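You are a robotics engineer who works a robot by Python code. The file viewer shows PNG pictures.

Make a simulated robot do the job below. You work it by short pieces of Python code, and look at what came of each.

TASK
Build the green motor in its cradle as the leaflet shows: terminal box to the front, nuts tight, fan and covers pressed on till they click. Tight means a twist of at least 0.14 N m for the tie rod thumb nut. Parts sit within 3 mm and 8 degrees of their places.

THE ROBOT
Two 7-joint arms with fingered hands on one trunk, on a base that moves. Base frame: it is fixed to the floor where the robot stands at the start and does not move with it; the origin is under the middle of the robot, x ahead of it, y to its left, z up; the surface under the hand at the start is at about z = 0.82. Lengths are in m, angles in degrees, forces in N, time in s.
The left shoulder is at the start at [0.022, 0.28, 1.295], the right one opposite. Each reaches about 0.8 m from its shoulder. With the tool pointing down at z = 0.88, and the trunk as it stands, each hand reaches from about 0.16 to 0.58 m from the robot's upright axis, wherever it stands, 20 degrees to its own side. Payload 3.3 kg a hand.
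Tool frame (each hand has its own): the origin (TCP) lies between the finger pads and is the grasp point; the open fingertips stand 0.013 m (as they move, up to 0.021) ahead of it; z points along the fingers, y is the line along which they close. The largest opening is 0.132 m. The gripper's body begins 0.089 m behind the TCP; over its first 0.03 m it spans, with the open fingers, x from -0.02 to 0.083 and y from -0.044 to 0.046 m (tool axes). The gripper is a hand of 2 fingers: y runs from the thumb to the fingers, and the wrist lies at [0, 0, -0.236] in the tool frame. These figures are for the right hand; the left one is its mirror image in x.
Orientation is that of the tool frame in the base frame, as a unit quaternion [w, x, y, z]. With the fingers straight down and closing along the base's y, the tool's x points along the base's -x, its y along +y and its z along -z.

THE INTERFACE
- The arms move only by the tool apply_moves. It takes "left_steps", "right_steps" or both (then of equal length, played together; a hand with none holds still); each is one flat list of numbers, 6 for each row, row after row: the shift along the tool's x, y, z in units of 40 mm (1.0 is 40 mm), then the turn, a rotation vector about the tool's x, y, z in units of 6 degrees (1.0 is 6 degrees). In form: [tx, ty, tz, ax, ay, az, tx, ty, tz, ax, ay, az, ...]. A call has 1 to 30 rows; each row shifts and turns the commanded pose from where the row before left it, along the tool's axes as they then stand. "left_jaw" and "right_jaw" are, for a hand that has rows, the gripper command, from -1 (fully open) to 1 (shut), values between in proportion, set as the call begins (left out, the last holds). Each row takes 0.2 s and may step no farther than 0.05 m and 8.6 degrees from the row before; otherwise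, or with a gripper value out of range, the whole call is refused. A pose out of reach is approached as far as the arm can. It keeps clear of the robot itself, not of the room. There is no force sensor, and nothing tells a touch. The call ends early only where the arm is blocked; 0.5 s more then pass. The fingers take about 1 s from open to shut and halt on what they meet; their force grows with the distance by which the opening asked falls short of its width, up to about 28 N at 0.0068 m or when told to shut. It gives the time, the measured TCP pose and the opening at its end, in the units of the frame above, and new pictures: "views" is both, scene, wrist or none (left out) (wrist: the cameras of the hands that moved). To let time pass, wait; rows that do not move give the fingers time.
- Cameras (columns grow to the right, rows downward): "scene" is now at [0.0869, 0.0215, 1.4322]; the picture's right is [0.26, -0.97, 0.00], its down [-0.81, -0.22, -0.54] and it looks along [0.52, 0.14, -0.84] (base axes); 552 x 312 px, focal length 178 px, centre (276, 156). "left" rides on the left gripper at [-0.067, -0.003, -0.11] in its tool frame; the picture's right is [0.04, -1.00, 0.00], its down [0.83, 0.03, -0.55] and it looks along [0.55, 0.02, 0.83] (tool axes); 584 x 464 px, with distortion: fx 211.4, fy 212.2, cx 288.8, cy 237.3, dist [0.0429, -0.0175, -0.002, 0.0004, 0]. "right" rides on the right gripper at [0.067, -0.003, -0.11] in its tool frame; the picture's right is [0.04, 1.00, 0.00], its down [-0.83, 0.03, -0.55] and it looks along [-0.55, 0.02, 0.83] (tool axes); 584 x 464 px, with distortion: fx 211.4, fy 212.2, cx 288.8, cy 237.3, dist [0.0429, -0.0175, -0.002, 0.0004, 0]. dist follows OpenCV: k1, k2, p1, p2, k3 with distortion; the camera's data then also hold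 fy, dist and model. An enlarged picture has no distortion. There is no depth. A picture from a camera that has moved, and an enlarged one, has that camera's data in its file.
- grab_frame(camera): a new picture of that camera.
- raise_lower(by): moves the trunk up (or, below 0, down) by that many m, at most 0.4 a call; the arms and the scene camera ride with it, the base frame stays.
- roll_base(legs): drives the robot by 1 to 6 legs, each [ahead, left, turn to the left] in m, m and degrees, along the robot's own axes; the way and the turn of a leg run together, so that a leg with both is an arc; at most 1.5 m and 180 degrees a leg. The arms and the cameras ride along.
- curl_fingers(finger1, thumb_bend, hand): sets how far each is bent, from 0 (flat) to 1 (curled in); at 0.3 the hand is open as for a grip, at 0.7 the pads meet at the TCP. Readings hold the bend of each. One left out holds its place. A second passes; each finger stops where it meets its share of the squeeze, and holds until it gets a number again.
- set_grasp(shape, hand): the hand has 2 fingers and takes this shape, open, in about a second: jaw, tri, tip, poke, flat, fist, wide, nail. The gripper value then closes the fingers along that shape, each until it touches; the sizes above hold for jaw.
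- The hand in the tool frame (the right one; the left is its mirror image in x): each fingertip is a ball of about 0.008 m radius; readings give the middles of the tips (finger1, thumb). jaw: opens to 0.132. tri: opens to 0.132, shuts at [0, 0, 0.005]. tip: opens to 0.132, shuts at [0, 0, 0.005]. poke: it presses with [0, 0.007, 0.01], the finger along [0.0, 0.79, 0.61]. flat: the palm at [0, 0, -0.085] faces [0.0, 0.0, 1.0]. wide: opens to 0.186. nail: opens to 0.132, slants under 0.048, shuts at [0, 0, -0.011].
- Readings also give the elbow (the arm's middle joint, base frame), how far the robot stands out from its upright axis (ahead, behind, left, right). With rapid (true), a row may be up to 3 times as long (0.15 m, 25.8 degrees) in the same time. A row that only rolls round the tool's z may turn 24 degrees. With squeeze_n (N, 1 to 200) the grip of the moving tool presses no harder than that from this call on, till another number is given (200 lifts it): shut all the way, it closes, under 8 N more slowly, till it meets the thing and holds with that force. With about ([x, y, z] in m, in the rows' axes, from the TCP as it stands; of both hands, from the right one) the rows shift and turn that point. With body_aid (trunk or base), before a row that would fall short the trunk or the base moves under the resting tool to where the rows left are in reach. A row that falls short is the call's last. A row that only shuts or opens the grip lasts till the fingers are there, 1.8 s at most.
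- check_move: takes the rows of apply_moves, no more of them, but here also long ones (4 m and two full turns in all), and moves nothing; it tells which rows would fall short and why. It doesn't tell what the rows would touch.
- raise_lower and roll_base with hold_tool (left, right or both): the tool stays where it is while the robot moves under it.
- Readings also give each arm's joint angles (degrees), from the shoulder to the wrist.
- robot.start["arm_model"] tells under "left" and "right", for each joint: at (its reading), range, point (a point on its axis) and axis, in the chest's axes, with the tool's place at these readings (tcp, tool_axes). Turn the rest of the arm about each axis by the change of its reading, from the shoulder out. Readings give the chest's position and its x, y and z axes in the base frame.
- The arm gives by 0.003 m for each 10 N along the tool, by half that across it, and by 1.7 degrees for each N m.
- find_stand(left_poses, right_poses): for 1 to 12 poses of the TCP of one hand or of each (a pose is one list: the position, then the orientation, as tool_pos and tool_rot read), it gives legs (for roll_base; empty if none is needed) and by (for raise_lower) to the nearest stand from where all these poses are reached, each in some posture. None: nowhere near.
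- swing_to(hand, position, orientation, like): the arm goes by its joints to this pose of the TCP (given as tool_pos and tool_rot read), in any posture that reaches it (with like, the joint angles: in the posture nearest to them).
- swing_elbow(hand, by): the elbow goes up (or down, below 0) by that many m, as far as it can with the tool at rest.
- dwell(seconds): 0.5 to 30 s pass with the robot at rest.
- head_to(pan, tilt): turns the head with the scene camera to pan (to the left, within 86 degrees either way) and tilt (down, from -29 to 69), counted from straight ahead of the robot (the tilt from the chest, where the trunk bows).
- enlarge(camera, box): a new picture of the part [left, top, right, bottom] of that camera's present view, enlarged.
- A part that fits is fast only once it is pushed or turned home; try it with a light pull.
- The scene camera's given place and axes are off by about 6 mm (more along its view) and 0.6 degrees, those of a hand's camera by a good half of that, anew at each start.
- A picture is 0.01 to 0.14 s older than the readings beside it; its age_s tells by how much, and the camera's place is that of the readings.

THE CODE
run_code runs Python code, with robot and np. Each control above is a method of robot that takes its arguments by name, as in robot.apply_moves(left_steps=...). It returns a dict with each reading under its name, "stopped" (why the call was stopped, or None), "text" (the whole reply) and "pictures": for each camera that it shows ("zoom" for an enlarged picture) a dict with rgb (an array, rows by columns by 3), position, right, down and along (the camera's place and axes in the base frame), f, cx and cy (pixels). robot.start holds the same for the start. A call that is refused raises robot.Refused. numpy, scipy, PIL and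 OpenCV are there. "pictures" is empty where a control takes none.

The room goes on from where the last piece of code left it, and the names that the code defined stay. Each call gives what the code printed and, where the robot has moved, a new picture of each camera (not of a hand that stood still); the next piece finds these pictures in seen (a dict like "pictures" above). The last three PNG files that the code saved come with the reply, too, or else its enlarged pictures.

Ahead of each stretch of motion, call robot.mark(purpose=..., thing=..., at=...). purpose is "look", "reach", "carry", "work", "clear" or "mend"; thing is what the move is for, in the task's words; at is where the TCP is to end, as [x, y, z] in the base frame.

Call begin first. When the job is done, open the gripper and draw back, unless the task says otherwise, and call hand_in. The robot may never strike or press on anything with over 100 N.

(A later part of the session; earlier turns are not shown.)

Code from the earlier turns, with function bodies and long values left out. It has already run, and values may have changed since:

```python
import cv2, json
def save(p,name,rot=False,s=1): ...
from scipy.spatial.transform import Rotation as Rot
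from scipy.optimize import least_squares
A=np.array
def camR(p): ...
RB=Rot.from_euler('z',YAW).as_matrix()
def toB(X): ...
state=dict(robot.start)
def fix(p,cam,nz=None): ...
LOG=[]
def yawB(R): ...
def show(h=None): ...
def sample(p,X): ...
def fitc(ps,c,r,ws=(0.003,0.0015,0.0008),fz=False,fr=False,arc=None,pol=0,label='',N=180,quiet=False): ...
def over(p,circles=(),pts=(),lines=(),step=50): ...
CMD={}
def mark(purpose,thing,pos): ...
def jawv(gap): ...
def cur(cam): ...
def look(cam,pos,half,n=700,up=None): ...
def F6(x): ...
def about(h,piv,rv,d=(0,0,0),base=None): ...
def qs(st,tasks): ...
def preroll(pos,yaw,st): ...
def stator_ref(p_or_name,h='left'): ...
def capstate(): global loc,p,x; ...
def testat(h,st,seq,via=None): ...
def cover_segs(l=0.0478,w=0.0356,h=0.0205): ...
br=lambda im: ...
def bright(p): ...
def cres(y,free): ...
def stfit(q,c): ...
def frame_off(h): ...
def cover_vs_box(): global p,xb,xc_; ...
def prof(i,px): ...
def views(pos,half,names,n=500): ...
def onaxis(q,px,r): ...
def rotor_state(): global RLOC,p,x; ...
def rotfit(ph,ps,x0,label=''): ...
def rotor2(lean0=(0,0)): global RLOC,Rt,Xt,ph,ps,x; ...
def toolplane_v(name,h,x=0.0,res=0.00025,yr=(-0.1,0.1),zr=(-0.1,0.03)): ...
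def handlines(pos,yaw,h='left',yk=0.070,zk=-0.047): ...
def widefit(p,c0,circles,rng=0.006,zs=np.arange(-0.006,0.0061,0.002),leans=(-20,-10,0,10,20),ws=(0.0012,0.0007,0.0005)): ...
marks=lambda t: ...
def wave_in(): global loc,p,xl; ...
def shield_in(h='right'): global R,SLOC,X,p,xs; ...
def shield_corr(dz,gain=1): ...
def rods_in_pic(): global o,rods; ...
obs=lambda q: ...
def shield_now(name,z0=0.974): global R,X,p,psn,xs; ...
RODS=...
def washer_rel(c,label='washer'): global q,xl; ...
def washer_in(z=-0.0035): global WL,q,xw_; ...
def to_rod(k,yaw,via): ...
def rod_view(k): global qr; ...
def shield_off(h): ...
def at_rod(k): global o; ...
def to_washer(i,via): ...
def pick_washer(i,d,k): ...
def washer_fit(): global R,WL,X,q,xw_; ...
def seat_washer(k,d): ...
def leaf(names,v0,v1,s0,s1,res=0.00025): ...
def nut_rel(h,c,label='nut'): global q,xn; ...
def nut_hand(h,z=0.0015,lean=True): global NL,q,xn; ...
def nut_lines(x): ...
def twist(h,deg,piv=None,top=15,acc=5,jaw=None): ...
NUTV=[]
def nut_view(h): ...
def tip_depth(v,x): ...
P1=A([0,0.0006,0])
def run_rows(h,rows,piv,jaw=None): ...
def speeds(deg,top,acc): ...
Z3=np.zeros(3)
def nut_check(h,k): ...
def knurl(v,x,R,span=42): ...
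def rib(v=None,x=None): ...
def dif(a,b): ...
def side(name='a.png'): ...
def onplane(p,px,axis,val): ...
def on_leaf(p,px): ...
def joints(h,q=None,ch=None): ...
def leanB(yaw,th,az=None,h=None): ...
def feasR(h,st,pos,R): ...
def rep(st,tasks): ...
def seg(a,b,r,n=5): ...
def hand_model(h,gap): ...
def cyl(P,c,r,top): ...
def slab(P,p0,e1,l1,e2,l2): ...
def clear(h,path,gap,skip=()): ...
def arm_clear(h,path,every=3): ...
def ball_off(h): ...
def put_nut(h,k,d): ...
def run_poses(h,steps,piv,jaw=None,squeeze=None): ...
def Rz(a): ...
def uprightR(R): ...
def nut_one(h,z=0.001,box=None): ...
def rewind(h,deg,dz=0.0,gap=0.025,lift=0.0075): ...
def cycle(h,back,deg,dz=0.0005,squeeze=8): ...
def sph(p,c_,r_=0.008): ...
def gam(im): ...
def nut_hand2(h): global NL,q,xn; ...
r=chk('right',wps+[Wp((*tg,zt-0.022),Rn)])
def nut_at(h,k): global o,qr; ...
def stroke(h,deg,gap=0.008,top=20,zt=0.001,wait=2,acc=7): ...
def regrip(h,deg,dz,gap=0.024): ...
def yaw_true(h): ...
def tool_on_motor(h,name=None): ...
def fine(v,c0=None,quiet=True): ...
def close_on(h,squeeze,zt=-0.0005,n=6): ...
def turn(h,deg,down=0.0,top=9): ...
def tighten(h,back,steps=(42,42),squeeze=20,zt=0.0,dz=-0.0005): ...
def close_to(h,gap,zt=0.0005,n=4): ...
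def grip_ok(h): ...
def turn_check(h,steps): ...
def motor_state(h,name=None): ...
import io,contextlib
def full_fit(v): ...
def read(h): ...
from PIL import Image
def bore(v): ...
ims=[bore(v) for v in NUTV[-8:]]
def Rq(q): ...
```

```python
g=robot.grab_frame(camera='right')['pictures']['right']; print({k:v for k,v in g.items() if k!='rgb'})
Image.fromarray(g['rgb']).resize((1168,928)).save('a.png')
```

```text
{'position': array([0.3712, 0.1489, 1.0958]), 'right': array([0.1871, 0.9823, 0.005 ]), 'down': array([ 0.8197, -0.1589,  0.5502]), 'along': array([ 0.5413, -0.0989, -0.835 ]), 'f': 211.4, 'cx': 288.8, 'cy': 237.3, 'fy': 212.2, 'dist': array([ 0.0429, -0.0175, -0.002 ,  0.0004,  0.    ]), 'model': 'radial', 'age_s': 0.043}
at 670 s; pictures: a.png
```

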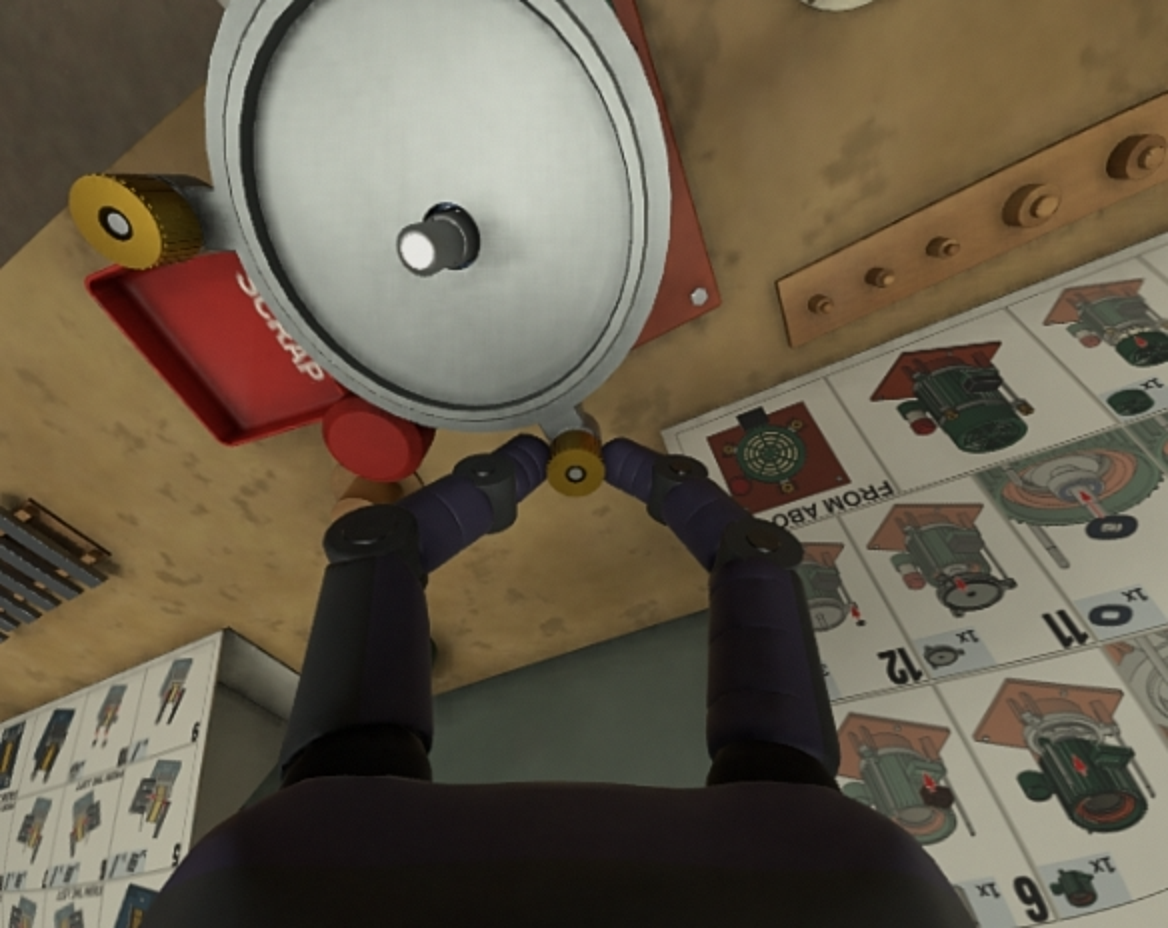

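```python
def springback(p0,p1,h,quiet=False):
    g0=cv2.cvtColor(p0['rgb'],cv2.COLOR_RGB2GRAY); g1=cv2.cvtColor(p1['rgb'],cv2.COLOR_RGB2GRAY)
    g1=np.clip(g1*(g0.mean()/g1.mean()),0,255).astype(np.uint8)
    m=np.full(g0.shape,255,np.uint8); m[205:,135:425]=0; m[380:,60:510]=0
    pts=cv2.goodFeaturesToTrack(g0,900,0.004,5,mask=m); q1,st,_=cv2.calcOpticalFlowPyrLK(g0,g1,pts,None,winSize=(15,15),maxLevel=2,criteria=(3,50,0.001))
    K=A([[p0['f'],0,p0['cx']],[0,p0['fy'],p0['cy']],[0,0,1.]]); ok=st.ravel()>0
    n0=cv2.undistortPoints(pts[ok]+0.5,K,p0['dist']).reshape(-1,2); n1=cv2.undistortPoints(q1[ok]+0.5,K,p0['dist']).reshape(-1,2)
    pf=fix(p0,h); Rc=RB.T@camR(pf); o=toB(pf['position']); d=np.c_[n0,np.ones(len(n0))]@Rc.T
    tb=(0.818-o[2])/d[:,2]; Pb=o+d*tb[:,None]
    nl=A([-np.sin(np.radians(60.5)),0,np.cos(np.radians(60.5))]); tl=((A([0.548,0,0.818])-o)@nl)/(d@nl); Pl=o+d*tl[:,None]
    onl=(tl>0)&(Pl[:,2]>0.82)&(Pl[:,2]<1.08)&(Pl[:,1]>0.045)&(Pl[:,1]<0.5); onb=(tb>0)&(Pb[:,0]>0.28)&(Pb[:,0]<0.75)&(abs(Pb[:,1])<0.6)&~onl
    keep=onl|onb
    for z_ in np.linspace(0.83,1.0,12):
        Pz=o+d*((z_-o[2])/d[:,2])[:,None]; keep&=np.hypot(Pz[:,0]-0.389,Pz[:,1]-0.0187)>0.095
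    P=np.where(onl[:,None],Pl,Pb)[keep]; n1=n1[keep]; X=toB(CMD[h][0])
    def res(x):
        Rx=Rot.from_rotvec(x[3:]).as_matrix(); c=(P-(X+x[:3]+Rx@(o-X)))@(Rx@Rc); return ((c[:,:2]/c[:,2:]-n1)*211).ravel()
    s=least_squares(res,np.zeros(6),loss='cauchy',f_scale=0.1,x_scale=1e-3)
    if not quiet: print('spring-back: shift mm',np.round(s.x[:3]*1e3,2),'turn deg',np.round(np.degrees(s.x[3:]),3),'n',len(P),'res %.2f'%np.median(abs(s.fun)),'-> twist %.3f N m'%(-np.degrees(s.x[5])/1.7))
    return s.x
from scipy.optimize import least_squares
p0=cur('right'); springback(g,p0,'right')
mark('work','thumb nut',toB(CMD['right'][0])) if False else None
```

```text
spring-back: shift mm [ 0. -0.  0.] turn deg [-0.     0.001  0.   ] n 514 res 0.01 -> twist -0.000 N m
at 670 s; pictures: none, as the robot has not moved
```

```python
def open_meas(h,gap=0.024):
    p0=cur(h); run_rows(h,[(Z3,0)],P1,jaw=jawv(gap)); p1=cur(h); return springback(p0,p1,h)
def back(h,deg,dz=0.0,lift=0.0):
    s=(NL-P1)*[0.7,0.7,0]; v=speeds(deg,20,10); n=len(v)
    rows=[((s if i==0 else Z3)+A([0,0,dz/n]),-a) for i,a in enumerate(v)]
    return run_rows(h,rows,P1)
mark('work','thumb nut',(0.4595,0.020,0.985))
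open_meas('right'); p=read('right')
```

```text
right err mm [-0.7  -0.2  -0.88] deg [ 0.36 -0.02  0.  ]
right B [0.4585 0.0206 0.9855] yaw -28.00 lean [0.02 0.36] gap 0.0234 q [ 104.   -4. -109.   92.  -69.   13.  135.] tips [ 0.0001  0.019   0.0059 -0.0002 -0.0208  0.0054] t 671.1
spring-back: shift mm [0.15 0.8  1.61] turn deg [ 0.007  0.014 -0.001] n 516 res 0.04 -> twist 0.001 N m
   in tool [0.3 0.2 0.2] depth 0.390  sink -2.9  below top 5.4  ribs tool 3.0 bench 0.4
at 671 s; pictures: scene, right, 3075_zoom.png
```

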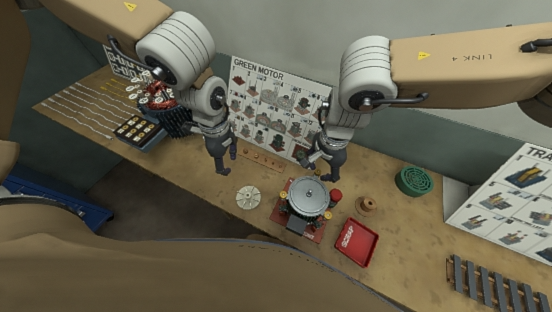

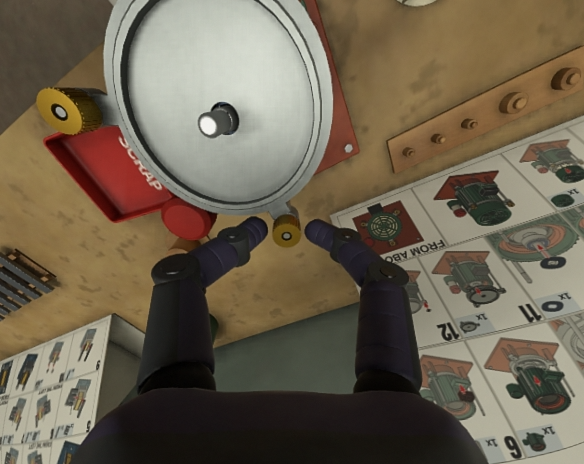

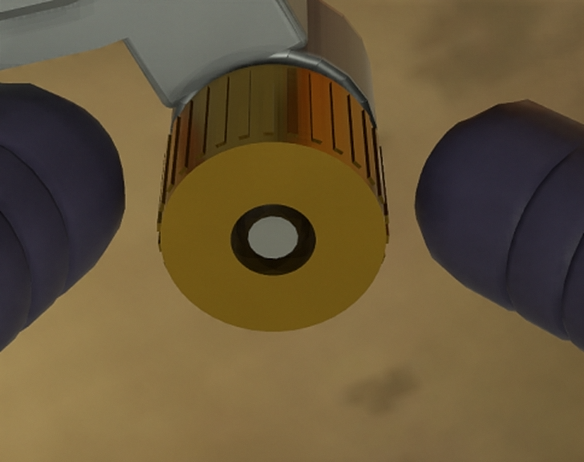

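```python
for i in range(6): read('right')
ims=[v['rgb'] for v in NUTV[-3:]]+[NUTV[-8]['rgb']]
save(np.concatenate([np.concatenate(ims[:2],1),np.concatenate(ims[2:],1)],0),'a.png')
```

```text
in tool [0.3 0.2 0.2] depth 0.390  sink -2.9  below top 5.4  ribs tool 3.0 bench 0.4
   in tool [0.3 0.2 0.2] depth 0.390  sink -2.9  below top 5.4  ribs tool 3.0 bench 0.4
   in tool [0.3 0.2 0.2] depth 0.389  sink -2.9  below top 5.4  ribs tool 3.0 bench 0.4
   in tool [0.3 0.2 0.3] depth 0.391  sink -2.9  below top 5.4  ribs tool 3.0 bench 0.4
   in tool [0.2 0.2 0.3] depth 0.390  sink -2.9  below top 5.4  ribs tool 3.0 bench 0.4
   in tool [0.3 0.2 0.3] depth 0.390  sink -2.9  below top 5.4  ribs tool 3.0 bench 0.4
at 671 s; pictures: a.png
```

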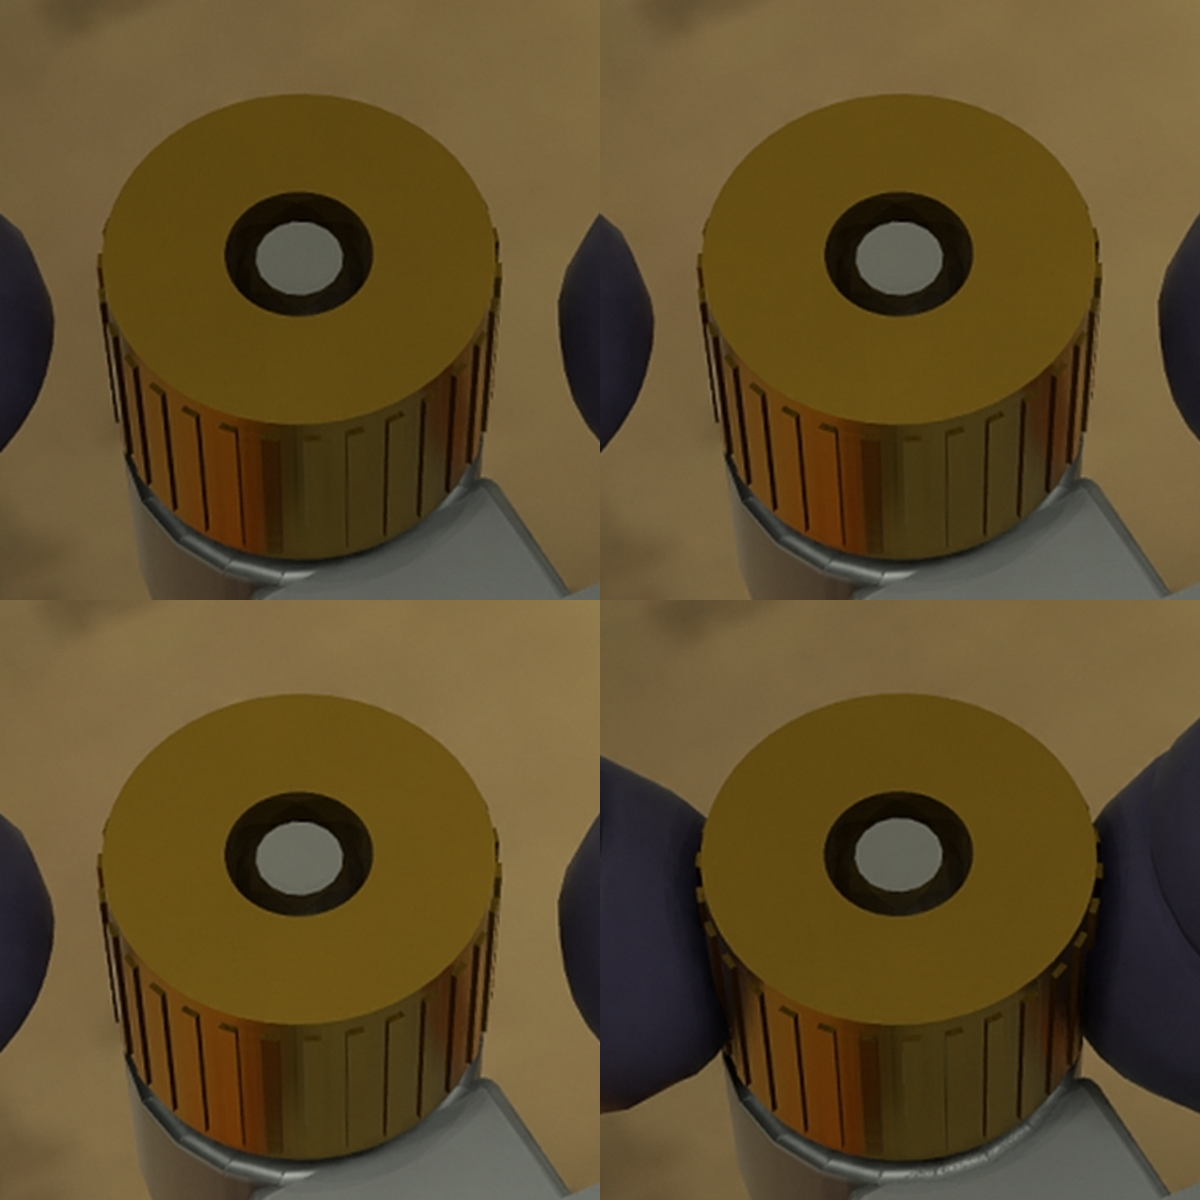

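```python
back('right',54,dz=0.0005); read('right')
close_to('right',0.0128,zt=-0.0003); p0=read('right'); print(grip_ok('right'))
```

```text
right err mm [ 0.43 -1.05  0.52] deg [0.11 0.01 0.32]
right B [0.4599 0.0196 0.9864] yaw 26.32 lean [-0.01  0.11] gap 0.0234 q [ 110.   -6. -117.   93.  -60.   18.   84.] tips [ 0.0001  0.019   0.0059 -0.0002 -0.0208  0.0054] t 672.4
   in tool [0.8 1.6 0.3] depth 0.387  sink -2.9  below top 5.4  ribs tool 7.7 bench 0.1
right err mm [-0.71 -1.39  0.8 ] deg [-0.   -0.   -0.04]
right B [0.4579 0.0196 0.9861] yaw 25.96 lean [0. 0.] gap 0.0134 q [ 110.   -6. -117.   93.  -60.   17.   85.] tips [ 0.0002  0.0161  0.0059 -0.0003 -0.0149  0.0052] t 673.6
   in tool [-0.3  0.9  0.5] depth 0.128  sink 1.5  below top 5.1  ribs tool 8.6 bench 0.2
True
at 674 s; pictures: scene, right, 3084_zoom.png, 3086_zoom.png
```

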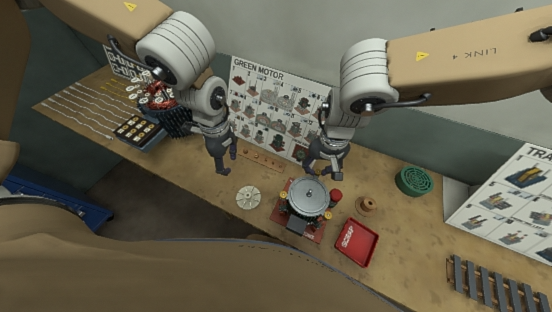

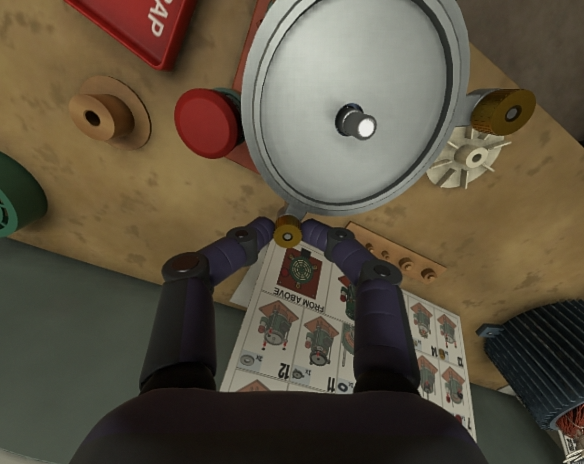

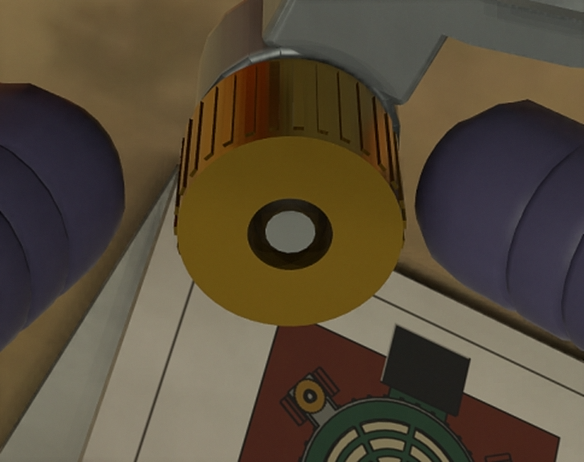

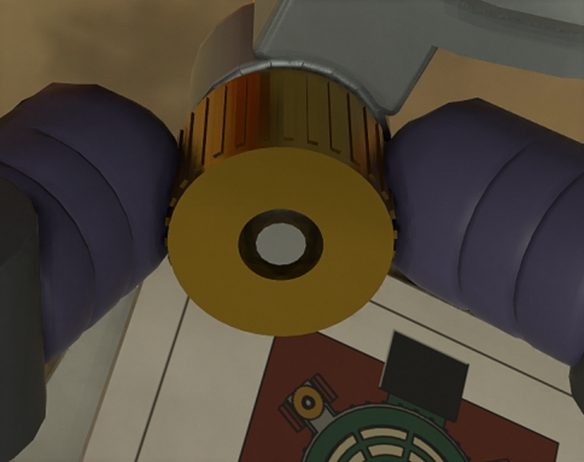

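```python
def step(h,deg):
    p0=read(h); 
    if not grip_ok(h): print('GRIP NOT OK'); return None
    with contextlib.redirect_stdout(io.StringIO()): turn(h,deg)
    p1=read(h); s_=(p1-p0+1.5)%12-1.5; print('>>> turn %d: slip mod 12 %.1f (stuck would be %.1f) t %.1f'%(deg,s_,deg%12,state['t'])); return s_
s=step('right',28)
show('right')
```

```text
in tool [-0.3  0.9  0.5] depth 0.127  sink 1.5  below top 5.1  ribs tool 8.6 bench 0.2
   in tool [-1.   0.2 -0.2] depth 0.141  sink 1.3  below top 5.3  ribs tool 1.1 bench 0.3
>>> turn 28: slip mod 12 4.5 (stuck would be 4.0) t 675.1
right B [0.4568 0.0202 0.986 ] yaw -1.93 lean [0.02 0.11] gap 0.0141 q [ 107.   -5. -114.   92.  -64.   16.  111.] tips [-0.0005  0.015   0.005   0.0005 -0.0164  0.0051] t 675.1
at 675 s; pictures: scene, right, 3088_zoom.png, 3090_zoom.png
```

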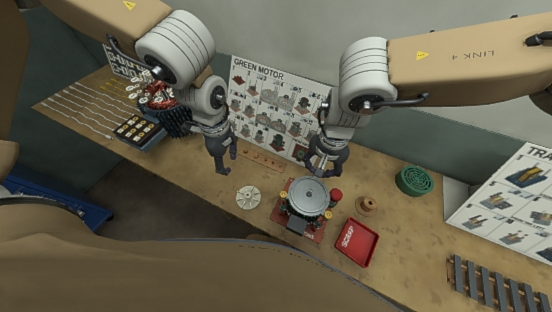

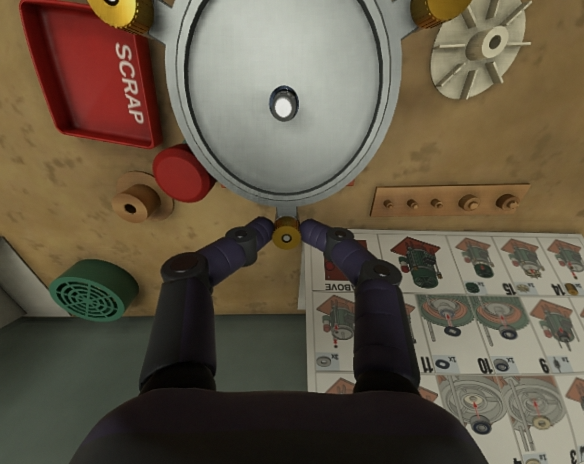

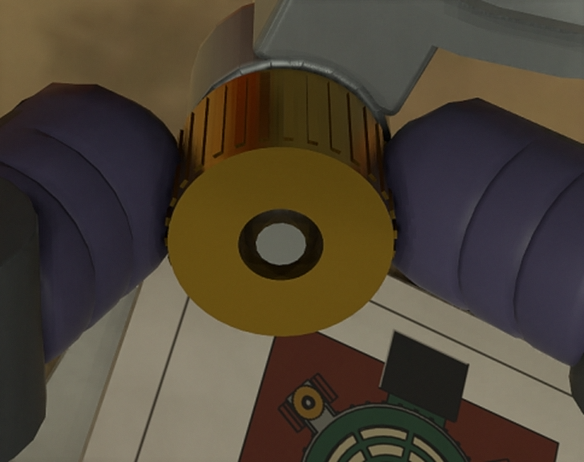

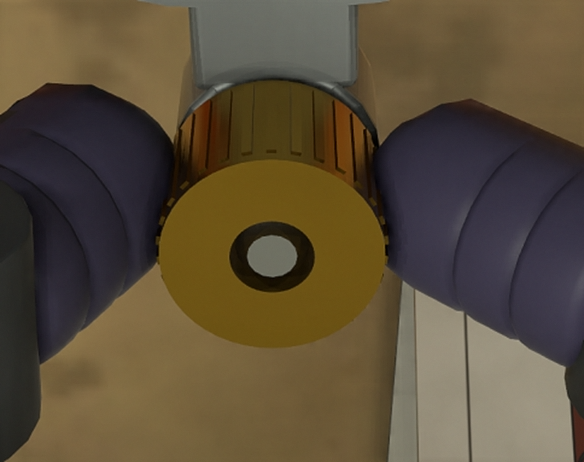

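```python
def flex(h):
    t=A(state[h+'_fingertips']); return (t[1,0]-t[0,0])*1e3
print('flex',flex('right'))
gA=cur('right')
X,R=CMD['right']; s=(NL-P1)*[0.7,0.7,0]; P=X+R@(P1+s)
p0=read('right')
steps=[(P,R)]*2
for a_ in speeds(17,6,3): steps.append((P,steps[-1][1]@Rz(a_)))
run_poses('right',steps,P1,jaw=jawv(0.0112),squeeze=200)
p1=read('right'); print('slip',(p1-p0+1.5)%12-1.5,'stuck would be 5; flex',flex('right'))
```

```text
flex 1.0
   in tool [-1.   0.2 -0.2] depth 0.142  sink 1.3  below top 5.3  ribs tool 1.1 bench 0.3
right err mm [-0.47 -0.77  0.2 ] deg [ 0.11 -0.03  0.2 ]
right B [0.4584 0.0199 0.9855] yaw -18.80 lean [0.03 0.11] gap 0.0125 q [ 106.   -4. -111.   92.  -68.   14.  126.] tips [ 0.0001  0.0123  0.0039  0.0001 -0.0124  0.0031] t 676.8
   in tool [0.9 0.6 0.7] depth 0.136  sink 4.7  below top 2.8  ribs tool 0.3 bench 7.0
slip -0.7759174982931585 stuck would be 5; flex 0.0
at 677 s; pictures: scene, right, 3093_zoom.png, 3095_zoom.png
```

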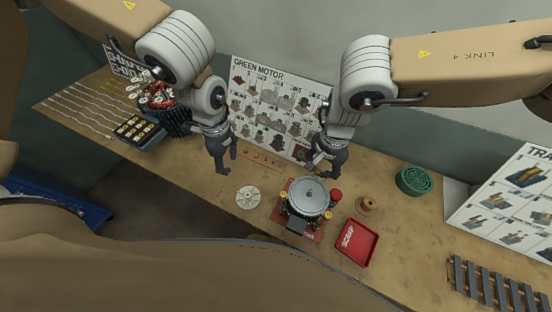

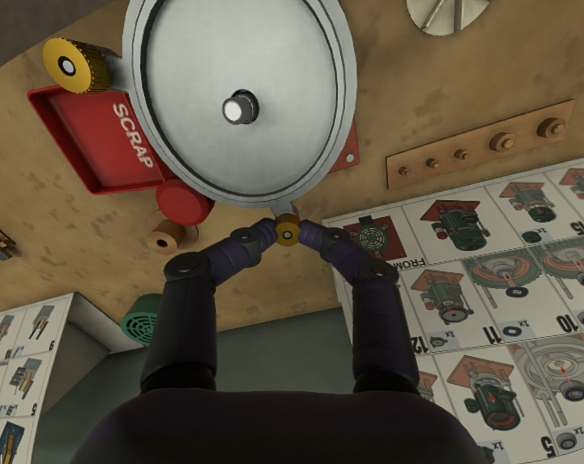

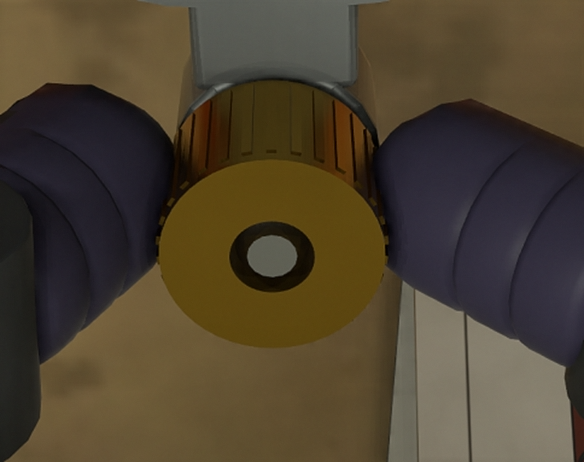

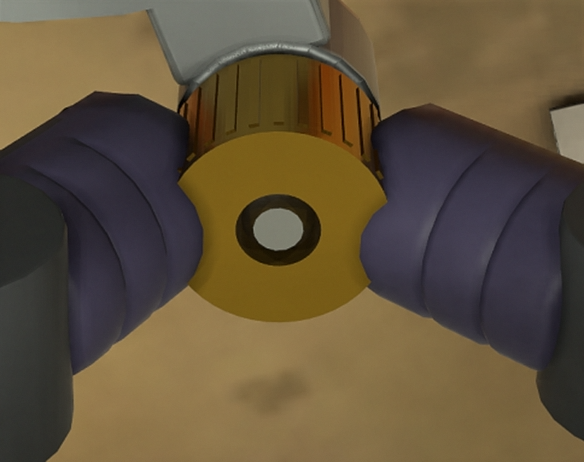

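```python
s=step('right',8); print('flex',flex('right'),state['right_fingertips'],state['right_finger_gap'],state['right_bend'])
for i in range(3): read('right')
r=robot.grab_frame(camera='right'); print(r['t'],r['right_fingertips'],r['right_finger_gap'])
```

```text
in tool [0.2 0.5 1. ] depth 0.145  sink 4.7  below top 2.5  ribs tool 0.4 bench 6.5
   in tool [0.3 1.2 0.2] depth 0.104  sink 4.1  below top 4.4  ribs tool 11.9 bench 10.9
>>> turn 8: slip mod 12 -0.5 (stuck would be 8.0) t 679.2
flex 0.4 [[-0.0007, 0.0134, 0.0048], [-0.0003, -0.0125, 0.0044]] 0.0126 [0.67, 0.66]
   in tool [0.6 1.1 0.9] depth 0.103  sink 4.1  below top 3.7  ribs tool 10.0 bench 8.9
   in tool [0.5 1.3 1.2] depth 0.140  sink 4.1  below top 3.4  ribs tool 9.4 bench 8.6
   in tool [0.6 1.3 0.5] depth 0.094  sink 4.1  below top 4.1  ribs tool 9.4 bench 8.3
Traceback (most recent call last):
  File "code327", line 3, in <module>
    r=robot.grab_frame(camera='right'); print(r['t'],r['right_fingertips'],r['right_finger_gap'])
                                              ~^^^^^
KeyError: 't'
at 682 s; pictures: scene, right, 3100_zoom.png, 3101_zoom.png, 3102_zoom.png
```

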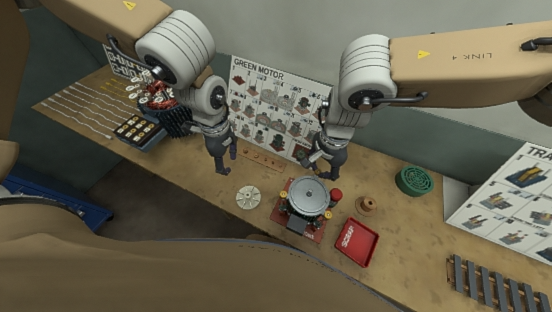

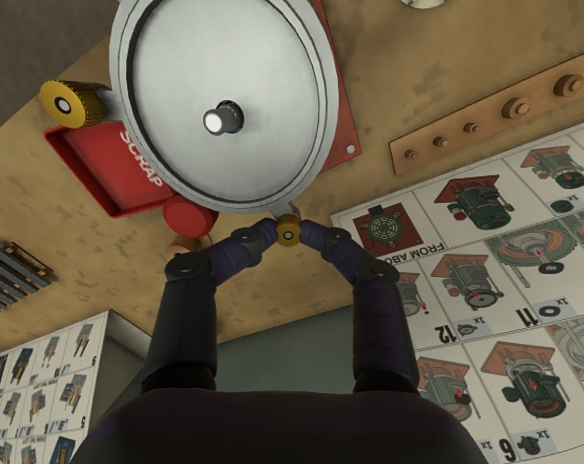

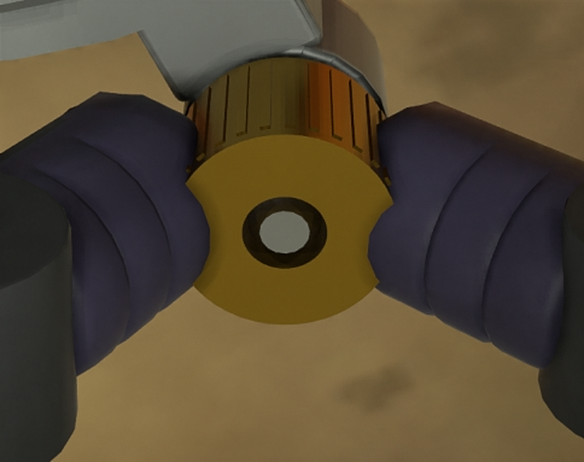

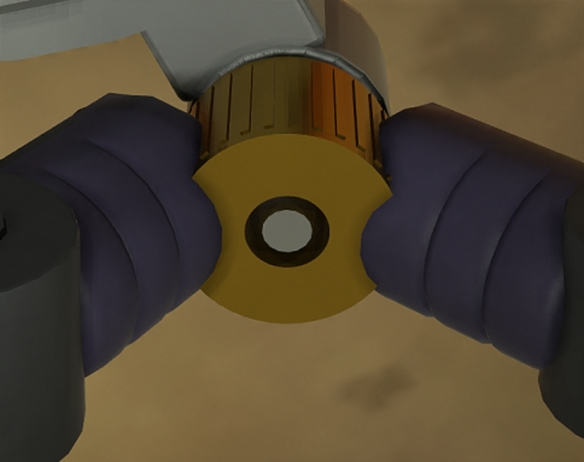

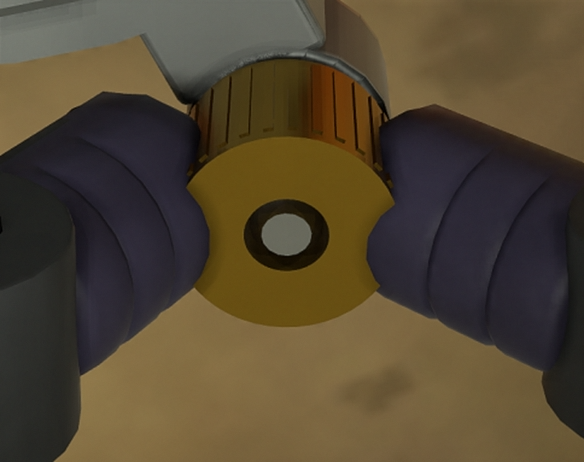

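```python
open_meas('right'); read('right')
back('right',50,dz=0.0); read('right')
close_to('right',0.0128,zt=-0.0003); p0=read('right'); print(grip_ok('right'),'flex',flex('right'),state['right_fingertips'],state['right_finger_gap'])
s=step('right',20); print('flex',flex('right'),state['right_fingertips'],state['right_finger_gap']); read('right')
```

```text
right err mm [ 0.16 -1.05  0.  ] deg [-0.11  0.04  0.17]
right B [0.459  0.0196 0.9853] yaw -26.83 lean [-0.04 -0.11] gap 0.0238 q [ 104.   -4. -110.   91.  -69.   13.  134.] tips [-0.0002  0.0206  0.0053 -0.0002 -0.0199  0.005 ] t 685.9
spring-back: shift mm [1.06 0.29 0.39] turn deg [-0.002 -0.072 -0.064] n 507 res 0.04 -> twist 0.037 N m
   in tool [ 0.8  0.4 -0.6] depth 0.383  sink -3.2  below top 5.7  ribs tool 10.4 bench 8.6
right err mm [-1.59 -0.19 -0.2 ] deg [-0.24  0.21  0.17]
right B [0.4572 0.0206 0.9851] yaw 23.17 lean [-0.21 -0.25] gap 0.0238 q [ 109.   -6. -117.   93.  -60.   18.   87.] tips [-0.0002  0.0206  0.0053 -0.0002 -0.0199  0.005 ] t 687.1
   in tool [-0.5  0.5 -0.4] depth 0.366  sink -3.2  below top 5.6  ribs tool 8.2 bench 8.6
right err mm [-1.39 -0.83 -2.  ] deg [-0.23 -0.02 -0.09]
right B [0.4578 0.0201 0.9834] yaw 22.91 lean [ 0.02 -0.23] gap 0.0123 q [ 109.   -6. -117.   92.  -60.   17.   88.] tips [ 0.0002  0.0156  0.0057  0.     -0.0167  0.0048] t 688.3
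   in tool [-0.5  0.4 -0.7] depth 0.296  sink 0.9  below top 5.9  ribs tool 8.7 bench 8.6
True flex -0.2 [[0.0002, 0.0156, 0.0057], [0.0, -0.0167, 0.0048]] 0.0123
   in tool [-0.6 -0.1 -0.4] depth 0.302  sink 0.9  below top 5.6  ribs tool 8.8 bench 8.4
   in tool [-0.1 -0.3  0.2] depth 0.308  sink 0.9  below top 5.1  ribs tool 4.2 bench 7.8
>>> turn 20: slip mod 12 7.4 (stuck would be 8.0) t 690.8
flex -0.2 [[0.0002, 0.0156, 0.0057], [0.0, -0.0167, 0.0048]] 0.0128
   in tool [-0.4  0.1  0.6] depth 0.313  sink 0.9  below top 4.6  ribs tool 3.7 bench 8.0
at 692 s; pictures: scene, right, 3113_zoom.png, 3115_zoom.png, 3116_zoom.png
```

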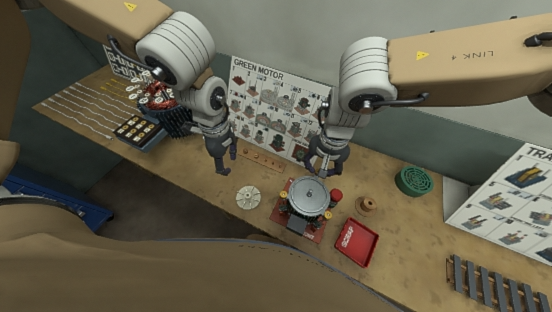

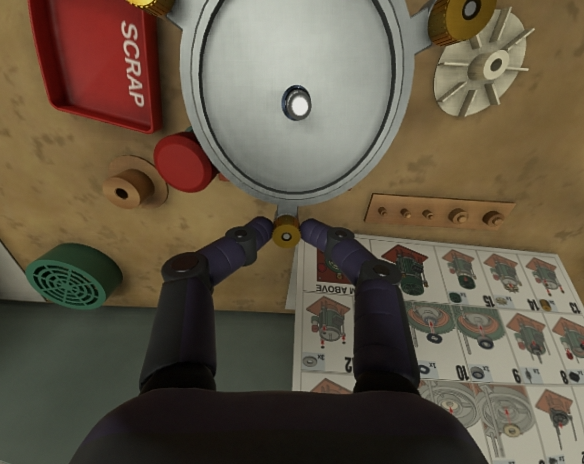

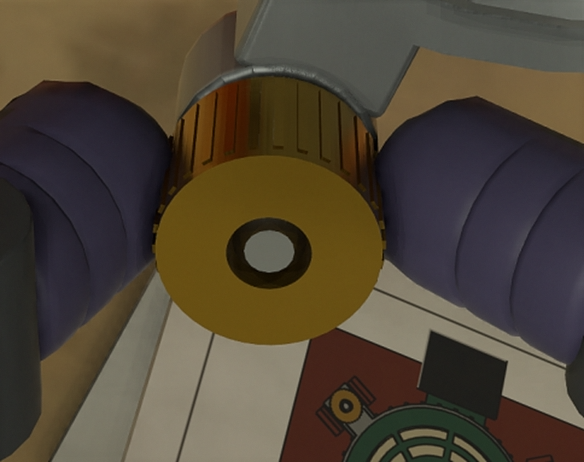

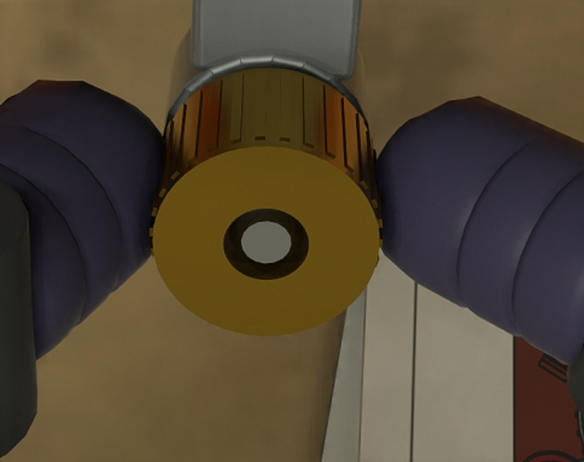

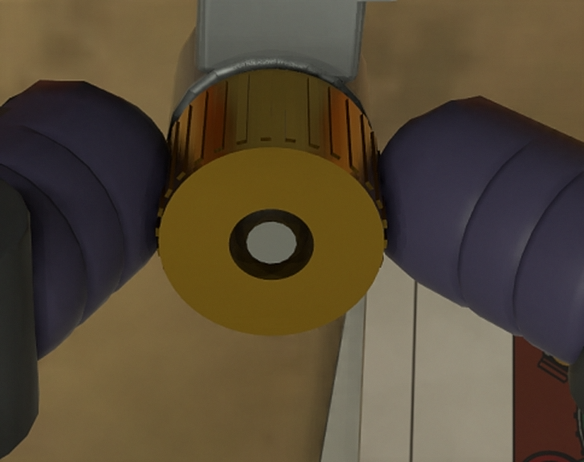

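```python
def turn_open(h,deg,gap=0.024):
    p0=read(h)
    turn(h,deg); pa=cur(h); pb=cur(h)
    run_rows(h,[(Z3,0)],P1,jaw=jawv(gap)); pc=cur(h)
    springback(pa,pc,h); springback(pb,pc,h); p1=read(h); print('slip',(p1-p0+1.5)%12-1.5,'stuck would be',deg%12); return pa,pb,pc
PP=turn_open('right',17)
```

```text
in tool [-0.2  0.1  0.6] depth 0.297  sink 0.9  below top 4.7  ribs tool 3.7 bench 8.1
right err mm [ 1.08 -0.73 -0.4 ] deg [-0.06 -0.22  0.02]
right B [0.4598 0.0201 0.985 ] yaw -13.98 lean [ 0.22 -0.06] gap 0.0128 q [ 106.   -5. -112.   92.  -66.   14.  122.] tips [ 0.0002  0.0156  0.0057  0.     -0.0167  0.0048] t 695.7
right err mm [ 0.71 -0.94 -0.5 ] deg [-0.03 -0.11  0.02]
right B [0.4595 0.0199 0.9849] yaw -13.98 lean [ 0.11 -0.03] gap 0.0259 q [ 106.   -5. -112.   92.  -66.   14.  122.] tips [-0.0003  0.0206  0.0055 -0.0007 -0.0207  0.0039] t 696.4
spring-back: shift mm [-0.34 -0.22 -0.09] turn deg [-0.06   0.115  0.005] n 506 res 0.03 -> twist -0.003 N m
spring-back: shift mm [-0.34 -0.22 -0.1 ] turn deg [-0.06   0.112  0.005] n 501 res 0.03 -> twist -0.003 N m
   in tool [-1.3  1.  -0.6] depth 0.383  sink -3.7  below top 5.3  ribs tool 8.8 bench 8.6
slip 5.117363246256724 stuck would be 5
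at 696 s; pictures: scene, right, 3118_zoom.png, 3124_zoom.png
```

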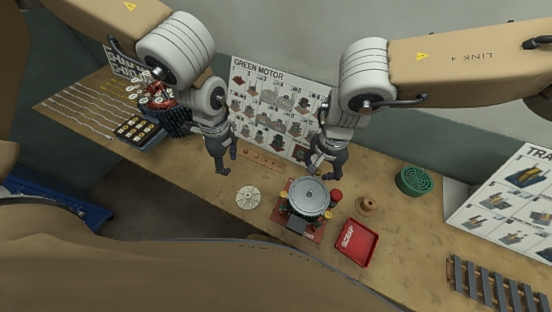

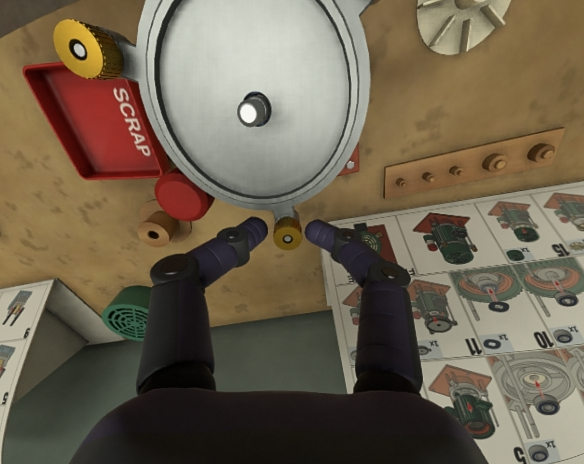

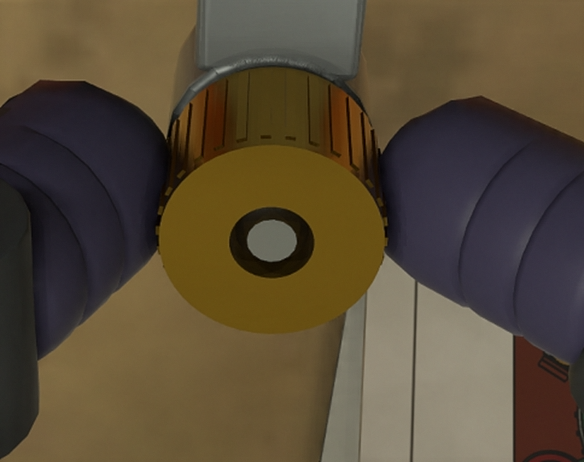

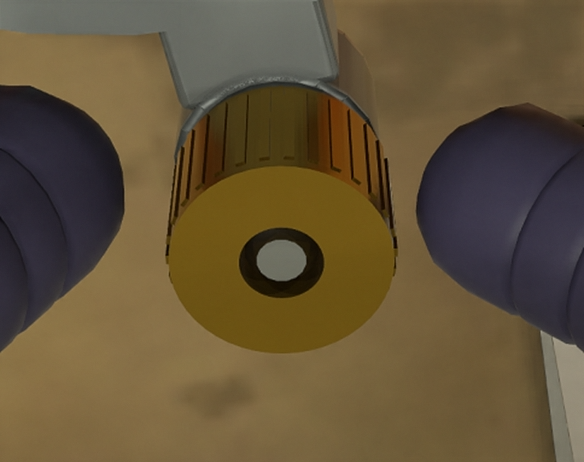

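```python
def tip_poly(v):
    o_=toB(v['position']); al=toB(v['along']); dist=v['f']*0.014/300; c0=o_+al*dist+[0,0,0.004]
    with contextlib.redirect_stdout(io.StringIO()):
        dep_,lat,xb=fine(v,c0)
        ct=np.r_[xb[:2],xb[2]-dep_*1e-3]; xt=fitc([v],ct,0.002,ws=(0.0003,0.0002,0.00015),fz=True,quiet=True,N=240)
    th=np.radians(np.arange(0,360,1.0)); rs=np.arange(0.0017,0.0023,0.000005)
    P=np.stack([np.stack([xt[0]+r*np.cos(th),xt[1]+r*np.sin(th),0*th+xt[2]],1) for r in rs])
    col,ok=sample(v,P@RB.T); b=(col/255.).sum(2); b=(b-b[-10:].mean(0))/(b[:10].mean(0)-b[-10:].mean(0)); r=rs[0]+b.sum(0)*0.000005
    F=np.fft.rfft(r)/180; n=10+np.argmax(abs(F[10:33]))
    an,g=knurl(v,xb,None)
    with contextlib.redirect_stdout(io.StringIO()): ph=rib(v,xb)
    return dep_,n,abs(F[n])*1e6,(-np.degrees(np.angle(F[n]))/n)%(360/n),(ph+an.mean())%12,an.mean()
print(len(NUTV))
for i in range(30,len(NUTV)):
    try: print(i,'depth %.2f n %d amp %.0f um phase %.1f | nut ribs bench %.1f view az %.0f'%tip_poly(NUTV[i]))
    except Exception as e: print(i,e)
```

```text
100
30 depth 2.10 n 16 amp 20 um phase 9.2 | nut ribs bench 4.4 view az -103
31 depth 2.08 n 10 amp 1710 um phase 25.1 | nut ribs bench 4.4 view az 170
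32 depth 1.36 n 16 amp 15 um phase 8.4 | nut ribs bench 10.8 view az -103
33 depth 1.36 n 16 amp 17 um phase 9.1 | nut ribs bench 10.6 view az 168
34 depth 0.66 n 16 amp 16 um phase 8.7 | nut ribs bench 11.4 view az -88
35 depth 4.45 n 17 amp 2378 um phase 19.1 | nut ribs bench 2.4 view az 90
36 depth 3.59 n 28 amp 282 um phase 5.3 | nut ribs bench 5.6 view az 136
37 depth 3.57 n 21 amp 57 um phase 3.4 | nut ribs bench 5.5 view az 55
38 depth 2.79 n 29 amp 8256 um phase 0.9 | nut ribs bench 6.1 view az 137
39 depth 2.81 n 12 amp 66 um phase 7.8 | nut ribs bench 6.2 view az 54
40 depth 2.08 n 19 amp 5932 um phase 1.0 | nut ribs bench 11.5 view az 137
41 depth 2.07 n 16 amp 21 um phase 1.4 | nut ribs bench 11.7 view az 56
42 depth 1.35 n 16 amp 14 um phase 0.9 | nut ribs bench 9.5 view az 137
43 depth 1.36 n 16 amp 17 um phase 0.8 | nut ribs bench 9.3 view az 55
44 depth 0.58 n 16 amp 17 um phase 1.0 | nut ribs bench 10.1 view az 138
45 depth 0.57 n 16 amp 15 um phase 1.3 | nut ribs bench 11.3 view az -136
46 depth 0.45 n 16 amp 15 um phase 1.1 | nut ribs bench 2.6 view az -178
47 depth 0.41 n 16 amp 16 um phase 0.8 | nut ribs bench 8.9 view az 140
48 depth 0.38 n 16 amp 16 um phase 1.7 | nut ribs bench 8.1 view az -140
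49 depth 0.37 n 16 amp 13 um phase 1.2 | nut ribs bench 8.2 view az 177
50 depth 0.40 n 16 amp 12 um phase 1.3 | nut ribs bench 4.4 view az 177
51 depth 0.28 n 16 amp 14 um phase 1.0 | nut ribs bench 4.3 view az -140
52 depth 0.25 n 16 amp 16 um phase 1.2 | nut ribs bench 1.5 view az -140
53 depth 0.18 n 16 amp 16 um phase 0.8 | nut ribs bench 11.3 view az -170
54 depth 0.26 n 16 amp 17 um phase 0.8 | nut ribs bench 4.6 view az 148
55 depth 0.26 n 16 amp 17 um phase 0.9 | nut ribs bench 4.6 view az 148
56 depth 0.26 n 16 amp 17 um phase 1.0 | nut ribs bench 4.6 view az 148
57 depth 0.26 n 16 amp 18 um phase 0.9 | nut ribs bench 4.6 view az 148
58 depth 0.26 n 16 amp 17 um phase 0.8 | nut ribs bench 4.6 view az 148
59 depth 0.36 n 16 amp 15 um phase 1.6 | nut ribs bench 3.3 view az -139
60 depth 2.75 n 24 amp 2858 um phase 10.7 | nut ribs bench 2.8 view az -138
61 depth -0.08 n 10 amp 2748 um phase 24.9 | nut ribs bench 3.3 view az -175
62 depth 1.13 n 26 amp 280 um phase 7.5 | nut ribs bench 10.0 view az 141
63 depth 0.18 n 16 amp 15 um phase 0.4 | nut ribs bench 7.3 view az -141
64 depth 1.19 n 20 amp 4663 um phase 2.2 | nut ribs bench nan view az -141
65 depth 0.38 n 16 amp 15 um phase 1.5 | nut ribs bench 8.2 view az -158
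66 depth 0.23 n 16 amp 13 um phase 1.7 | nut ribs bench 9.6 view az -158
67 depth 0.06 n 16 amp 17 um phase 1.1 | nut ribs bench 7.3 view az 171
68 depth 0.07 n 16 amp 15 um phase 1.6 | nut ribs bench 5.6 view az 172
69 depth 0.07 n 16 amp 15 um phase 1.5 | nut ribs bench 5.6 view az 172
70 depth 0.07 n 16 amp 15 um phase 1.5 | nut ribs bench 5.6 view az 172
71 depth 0.07 n 16 amp 15 um phase 1.4 | nut ribs bench 5.6 view az 172
72 depth 0.07 n 16 amp 18 um phase 1.3 | nut ribs bench 2.2 view az 154
73 depth 0.11 n 16 amp 15 um phase 1.5 | nut ribs bench 0.2 view az 154
74 depth 0.39 n 16 amp 15 um phase 1.3 | nut ribs bench 0.4 view az 153
75 depth 0.39 n 16 amp 14 um phase 1.4 | nut ribs bench 0.4 view az 153
76 depth 0.39 n 16 amp 15 um phase 1.5 | nut ribs bench 0.4 view az 153
77 depth 0.39 n 16 amp 14 um phase 1.3 | nut ribs bench 0.4 view az 153
78 depth 0.39 n 16 amp 15 um phase 1.3 | nut ribs bench 0.4 view az 153
79 depth 0.39 n 16 amp 16 um phase 1.4 | nut ribs bench 0.4 view az 153
80 depth 0.39 n 16 amp 14 um phase 1.3 | nut ribs bench 0.4 view az 153
81 depth 0.39 n 16 amp 16 um phase 0.4 | nut ribs bench 0.1 view az -152
82 depth 0.13 n 16 amp 18 um phase 1.0 | nut ribs bench 0.2 view az -152
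83 depth 0.13 n 16 amp 18 um phase 1.0 | nut ribs bench 0.2 view az -152
84 depth 0.14 n 16 amp 15 um phase 1.3 | nut ribs bench 0.3 view az 179
85 depth 0.14 n 16 amp 16 um phase 1.1 | nut ribs bench 0.3 view az 179
86 depth 0.14 n 16 amp 15 um phase 0.9 | nut ribs bench 7.0 view az 163
87 depth 0.14 n 16 amp 17 um phase 1.3 | nut ribs bench 6.5 view az 162
88 depth 0.10 n 16 amp 17 um phase 1.6 | nut ribs bench 10.9 view az 155
89 depth 0.10 n 16 amp 15 um phase 1.2 | nut ribs bench 8.9 view az 155
90 depth 0.14 n 16 amp 17 um phase 1.2 | nut ribs bench 8.6 view az 155
91 depth 0.09 n 16 amp 16 um phase 1.1 | nut ribs bench 8.3 view az 155
92 depth 0.38 n 16 amp 15 um phase 1.7 | nut ribs bench 8.6 view az 154
93 depth 0.37 n 16 amp 15 um phase 0.8 | nut ribs bench 8.6 view az -156
94 depth 0.30 n 16 amp 12 um phase 0.4 | nut ribs bench 8.6 view az -156
95 depth 0.30 n 16 amp 14 um phase 0.5 | nut ribs bench 8.4 view az -156
96 depth 0.31 n 16 amp 14 um phase 0.5 | nut ribs bench 7.8 view az -176
97 depth 0.31 n 16 amp 16 um phase 0.4 | nut ribs bench 8.0 view az -176
98 depth 0.30 n 16 amp 16 um phase 1.3 | nut ribs bench 8.1 view az -176
99 depth 0.38 n 16 amp 17 um phase 1.1 | nut ribs bench 8.6 view az 168
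at 696 s; pictures: none, as the robot has not moved
```

```python
def lshot(): return look('left',RODS['B']+[0,0,-0.006],0.03,600)
Lrel=lshot(); Lfar=look('left',A([0.354,0.02,0.975]),0.085,900)
s=(NL-P1)*[1,1,0]; v=speeds(60,20,10); dz=NL[2]-0.0013
run_rows('right',[((s*0.8+A([0,0,dz]) if i==0 else Z3),-a_) for i,a_ in enumerate(v)],P1); read('right')
close_on('right',14,zt=0.0013,n=4); read('right'); read('right'); print(state['right_fingertips'],state['right_finger_gap'])
Lgr=lshot(); Lfar2=look('left',A([0.354,0.02,0.975]),0.085,900)
save(np.concatenate([over(Lrel),over(Lgr)],1),'a.png')
```

```text
Traceback (most recent call last):
  File "code331", line 4, in <module>
    run_rows('right',[((s*0.8+A([0,0,dz]) if i==0 else Z3),-a_) for i,a_ in enumerate(v)],P1); read('right')
    ~~~~~~~~^^^^^^^^^^^^^^^^^^^^^^^^^^^^^^^^^^^^^^^^^^^^^^^^^^^^^^^^^^^^^^^^^^^^^^^^^^^^^^^^^
  File "code246", line 11, in run_rows
    r=upd(robot.apply_moves(about=[float(a) for a in piv],views='none',**kw)); CMD[h]=(P-R@piv,R)
          ~~~~~~~~~~~~~~~~~^^^^^^^^^^^^^^^^^^^^^^^^^^^^^^^^^^^^^^^^^^^^^^^^^
Refused: row 1 steps farther than a row can; nothing moved
at 696 s; pictures: scene, 3127_zoom.png, 3129_zoom.png
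```

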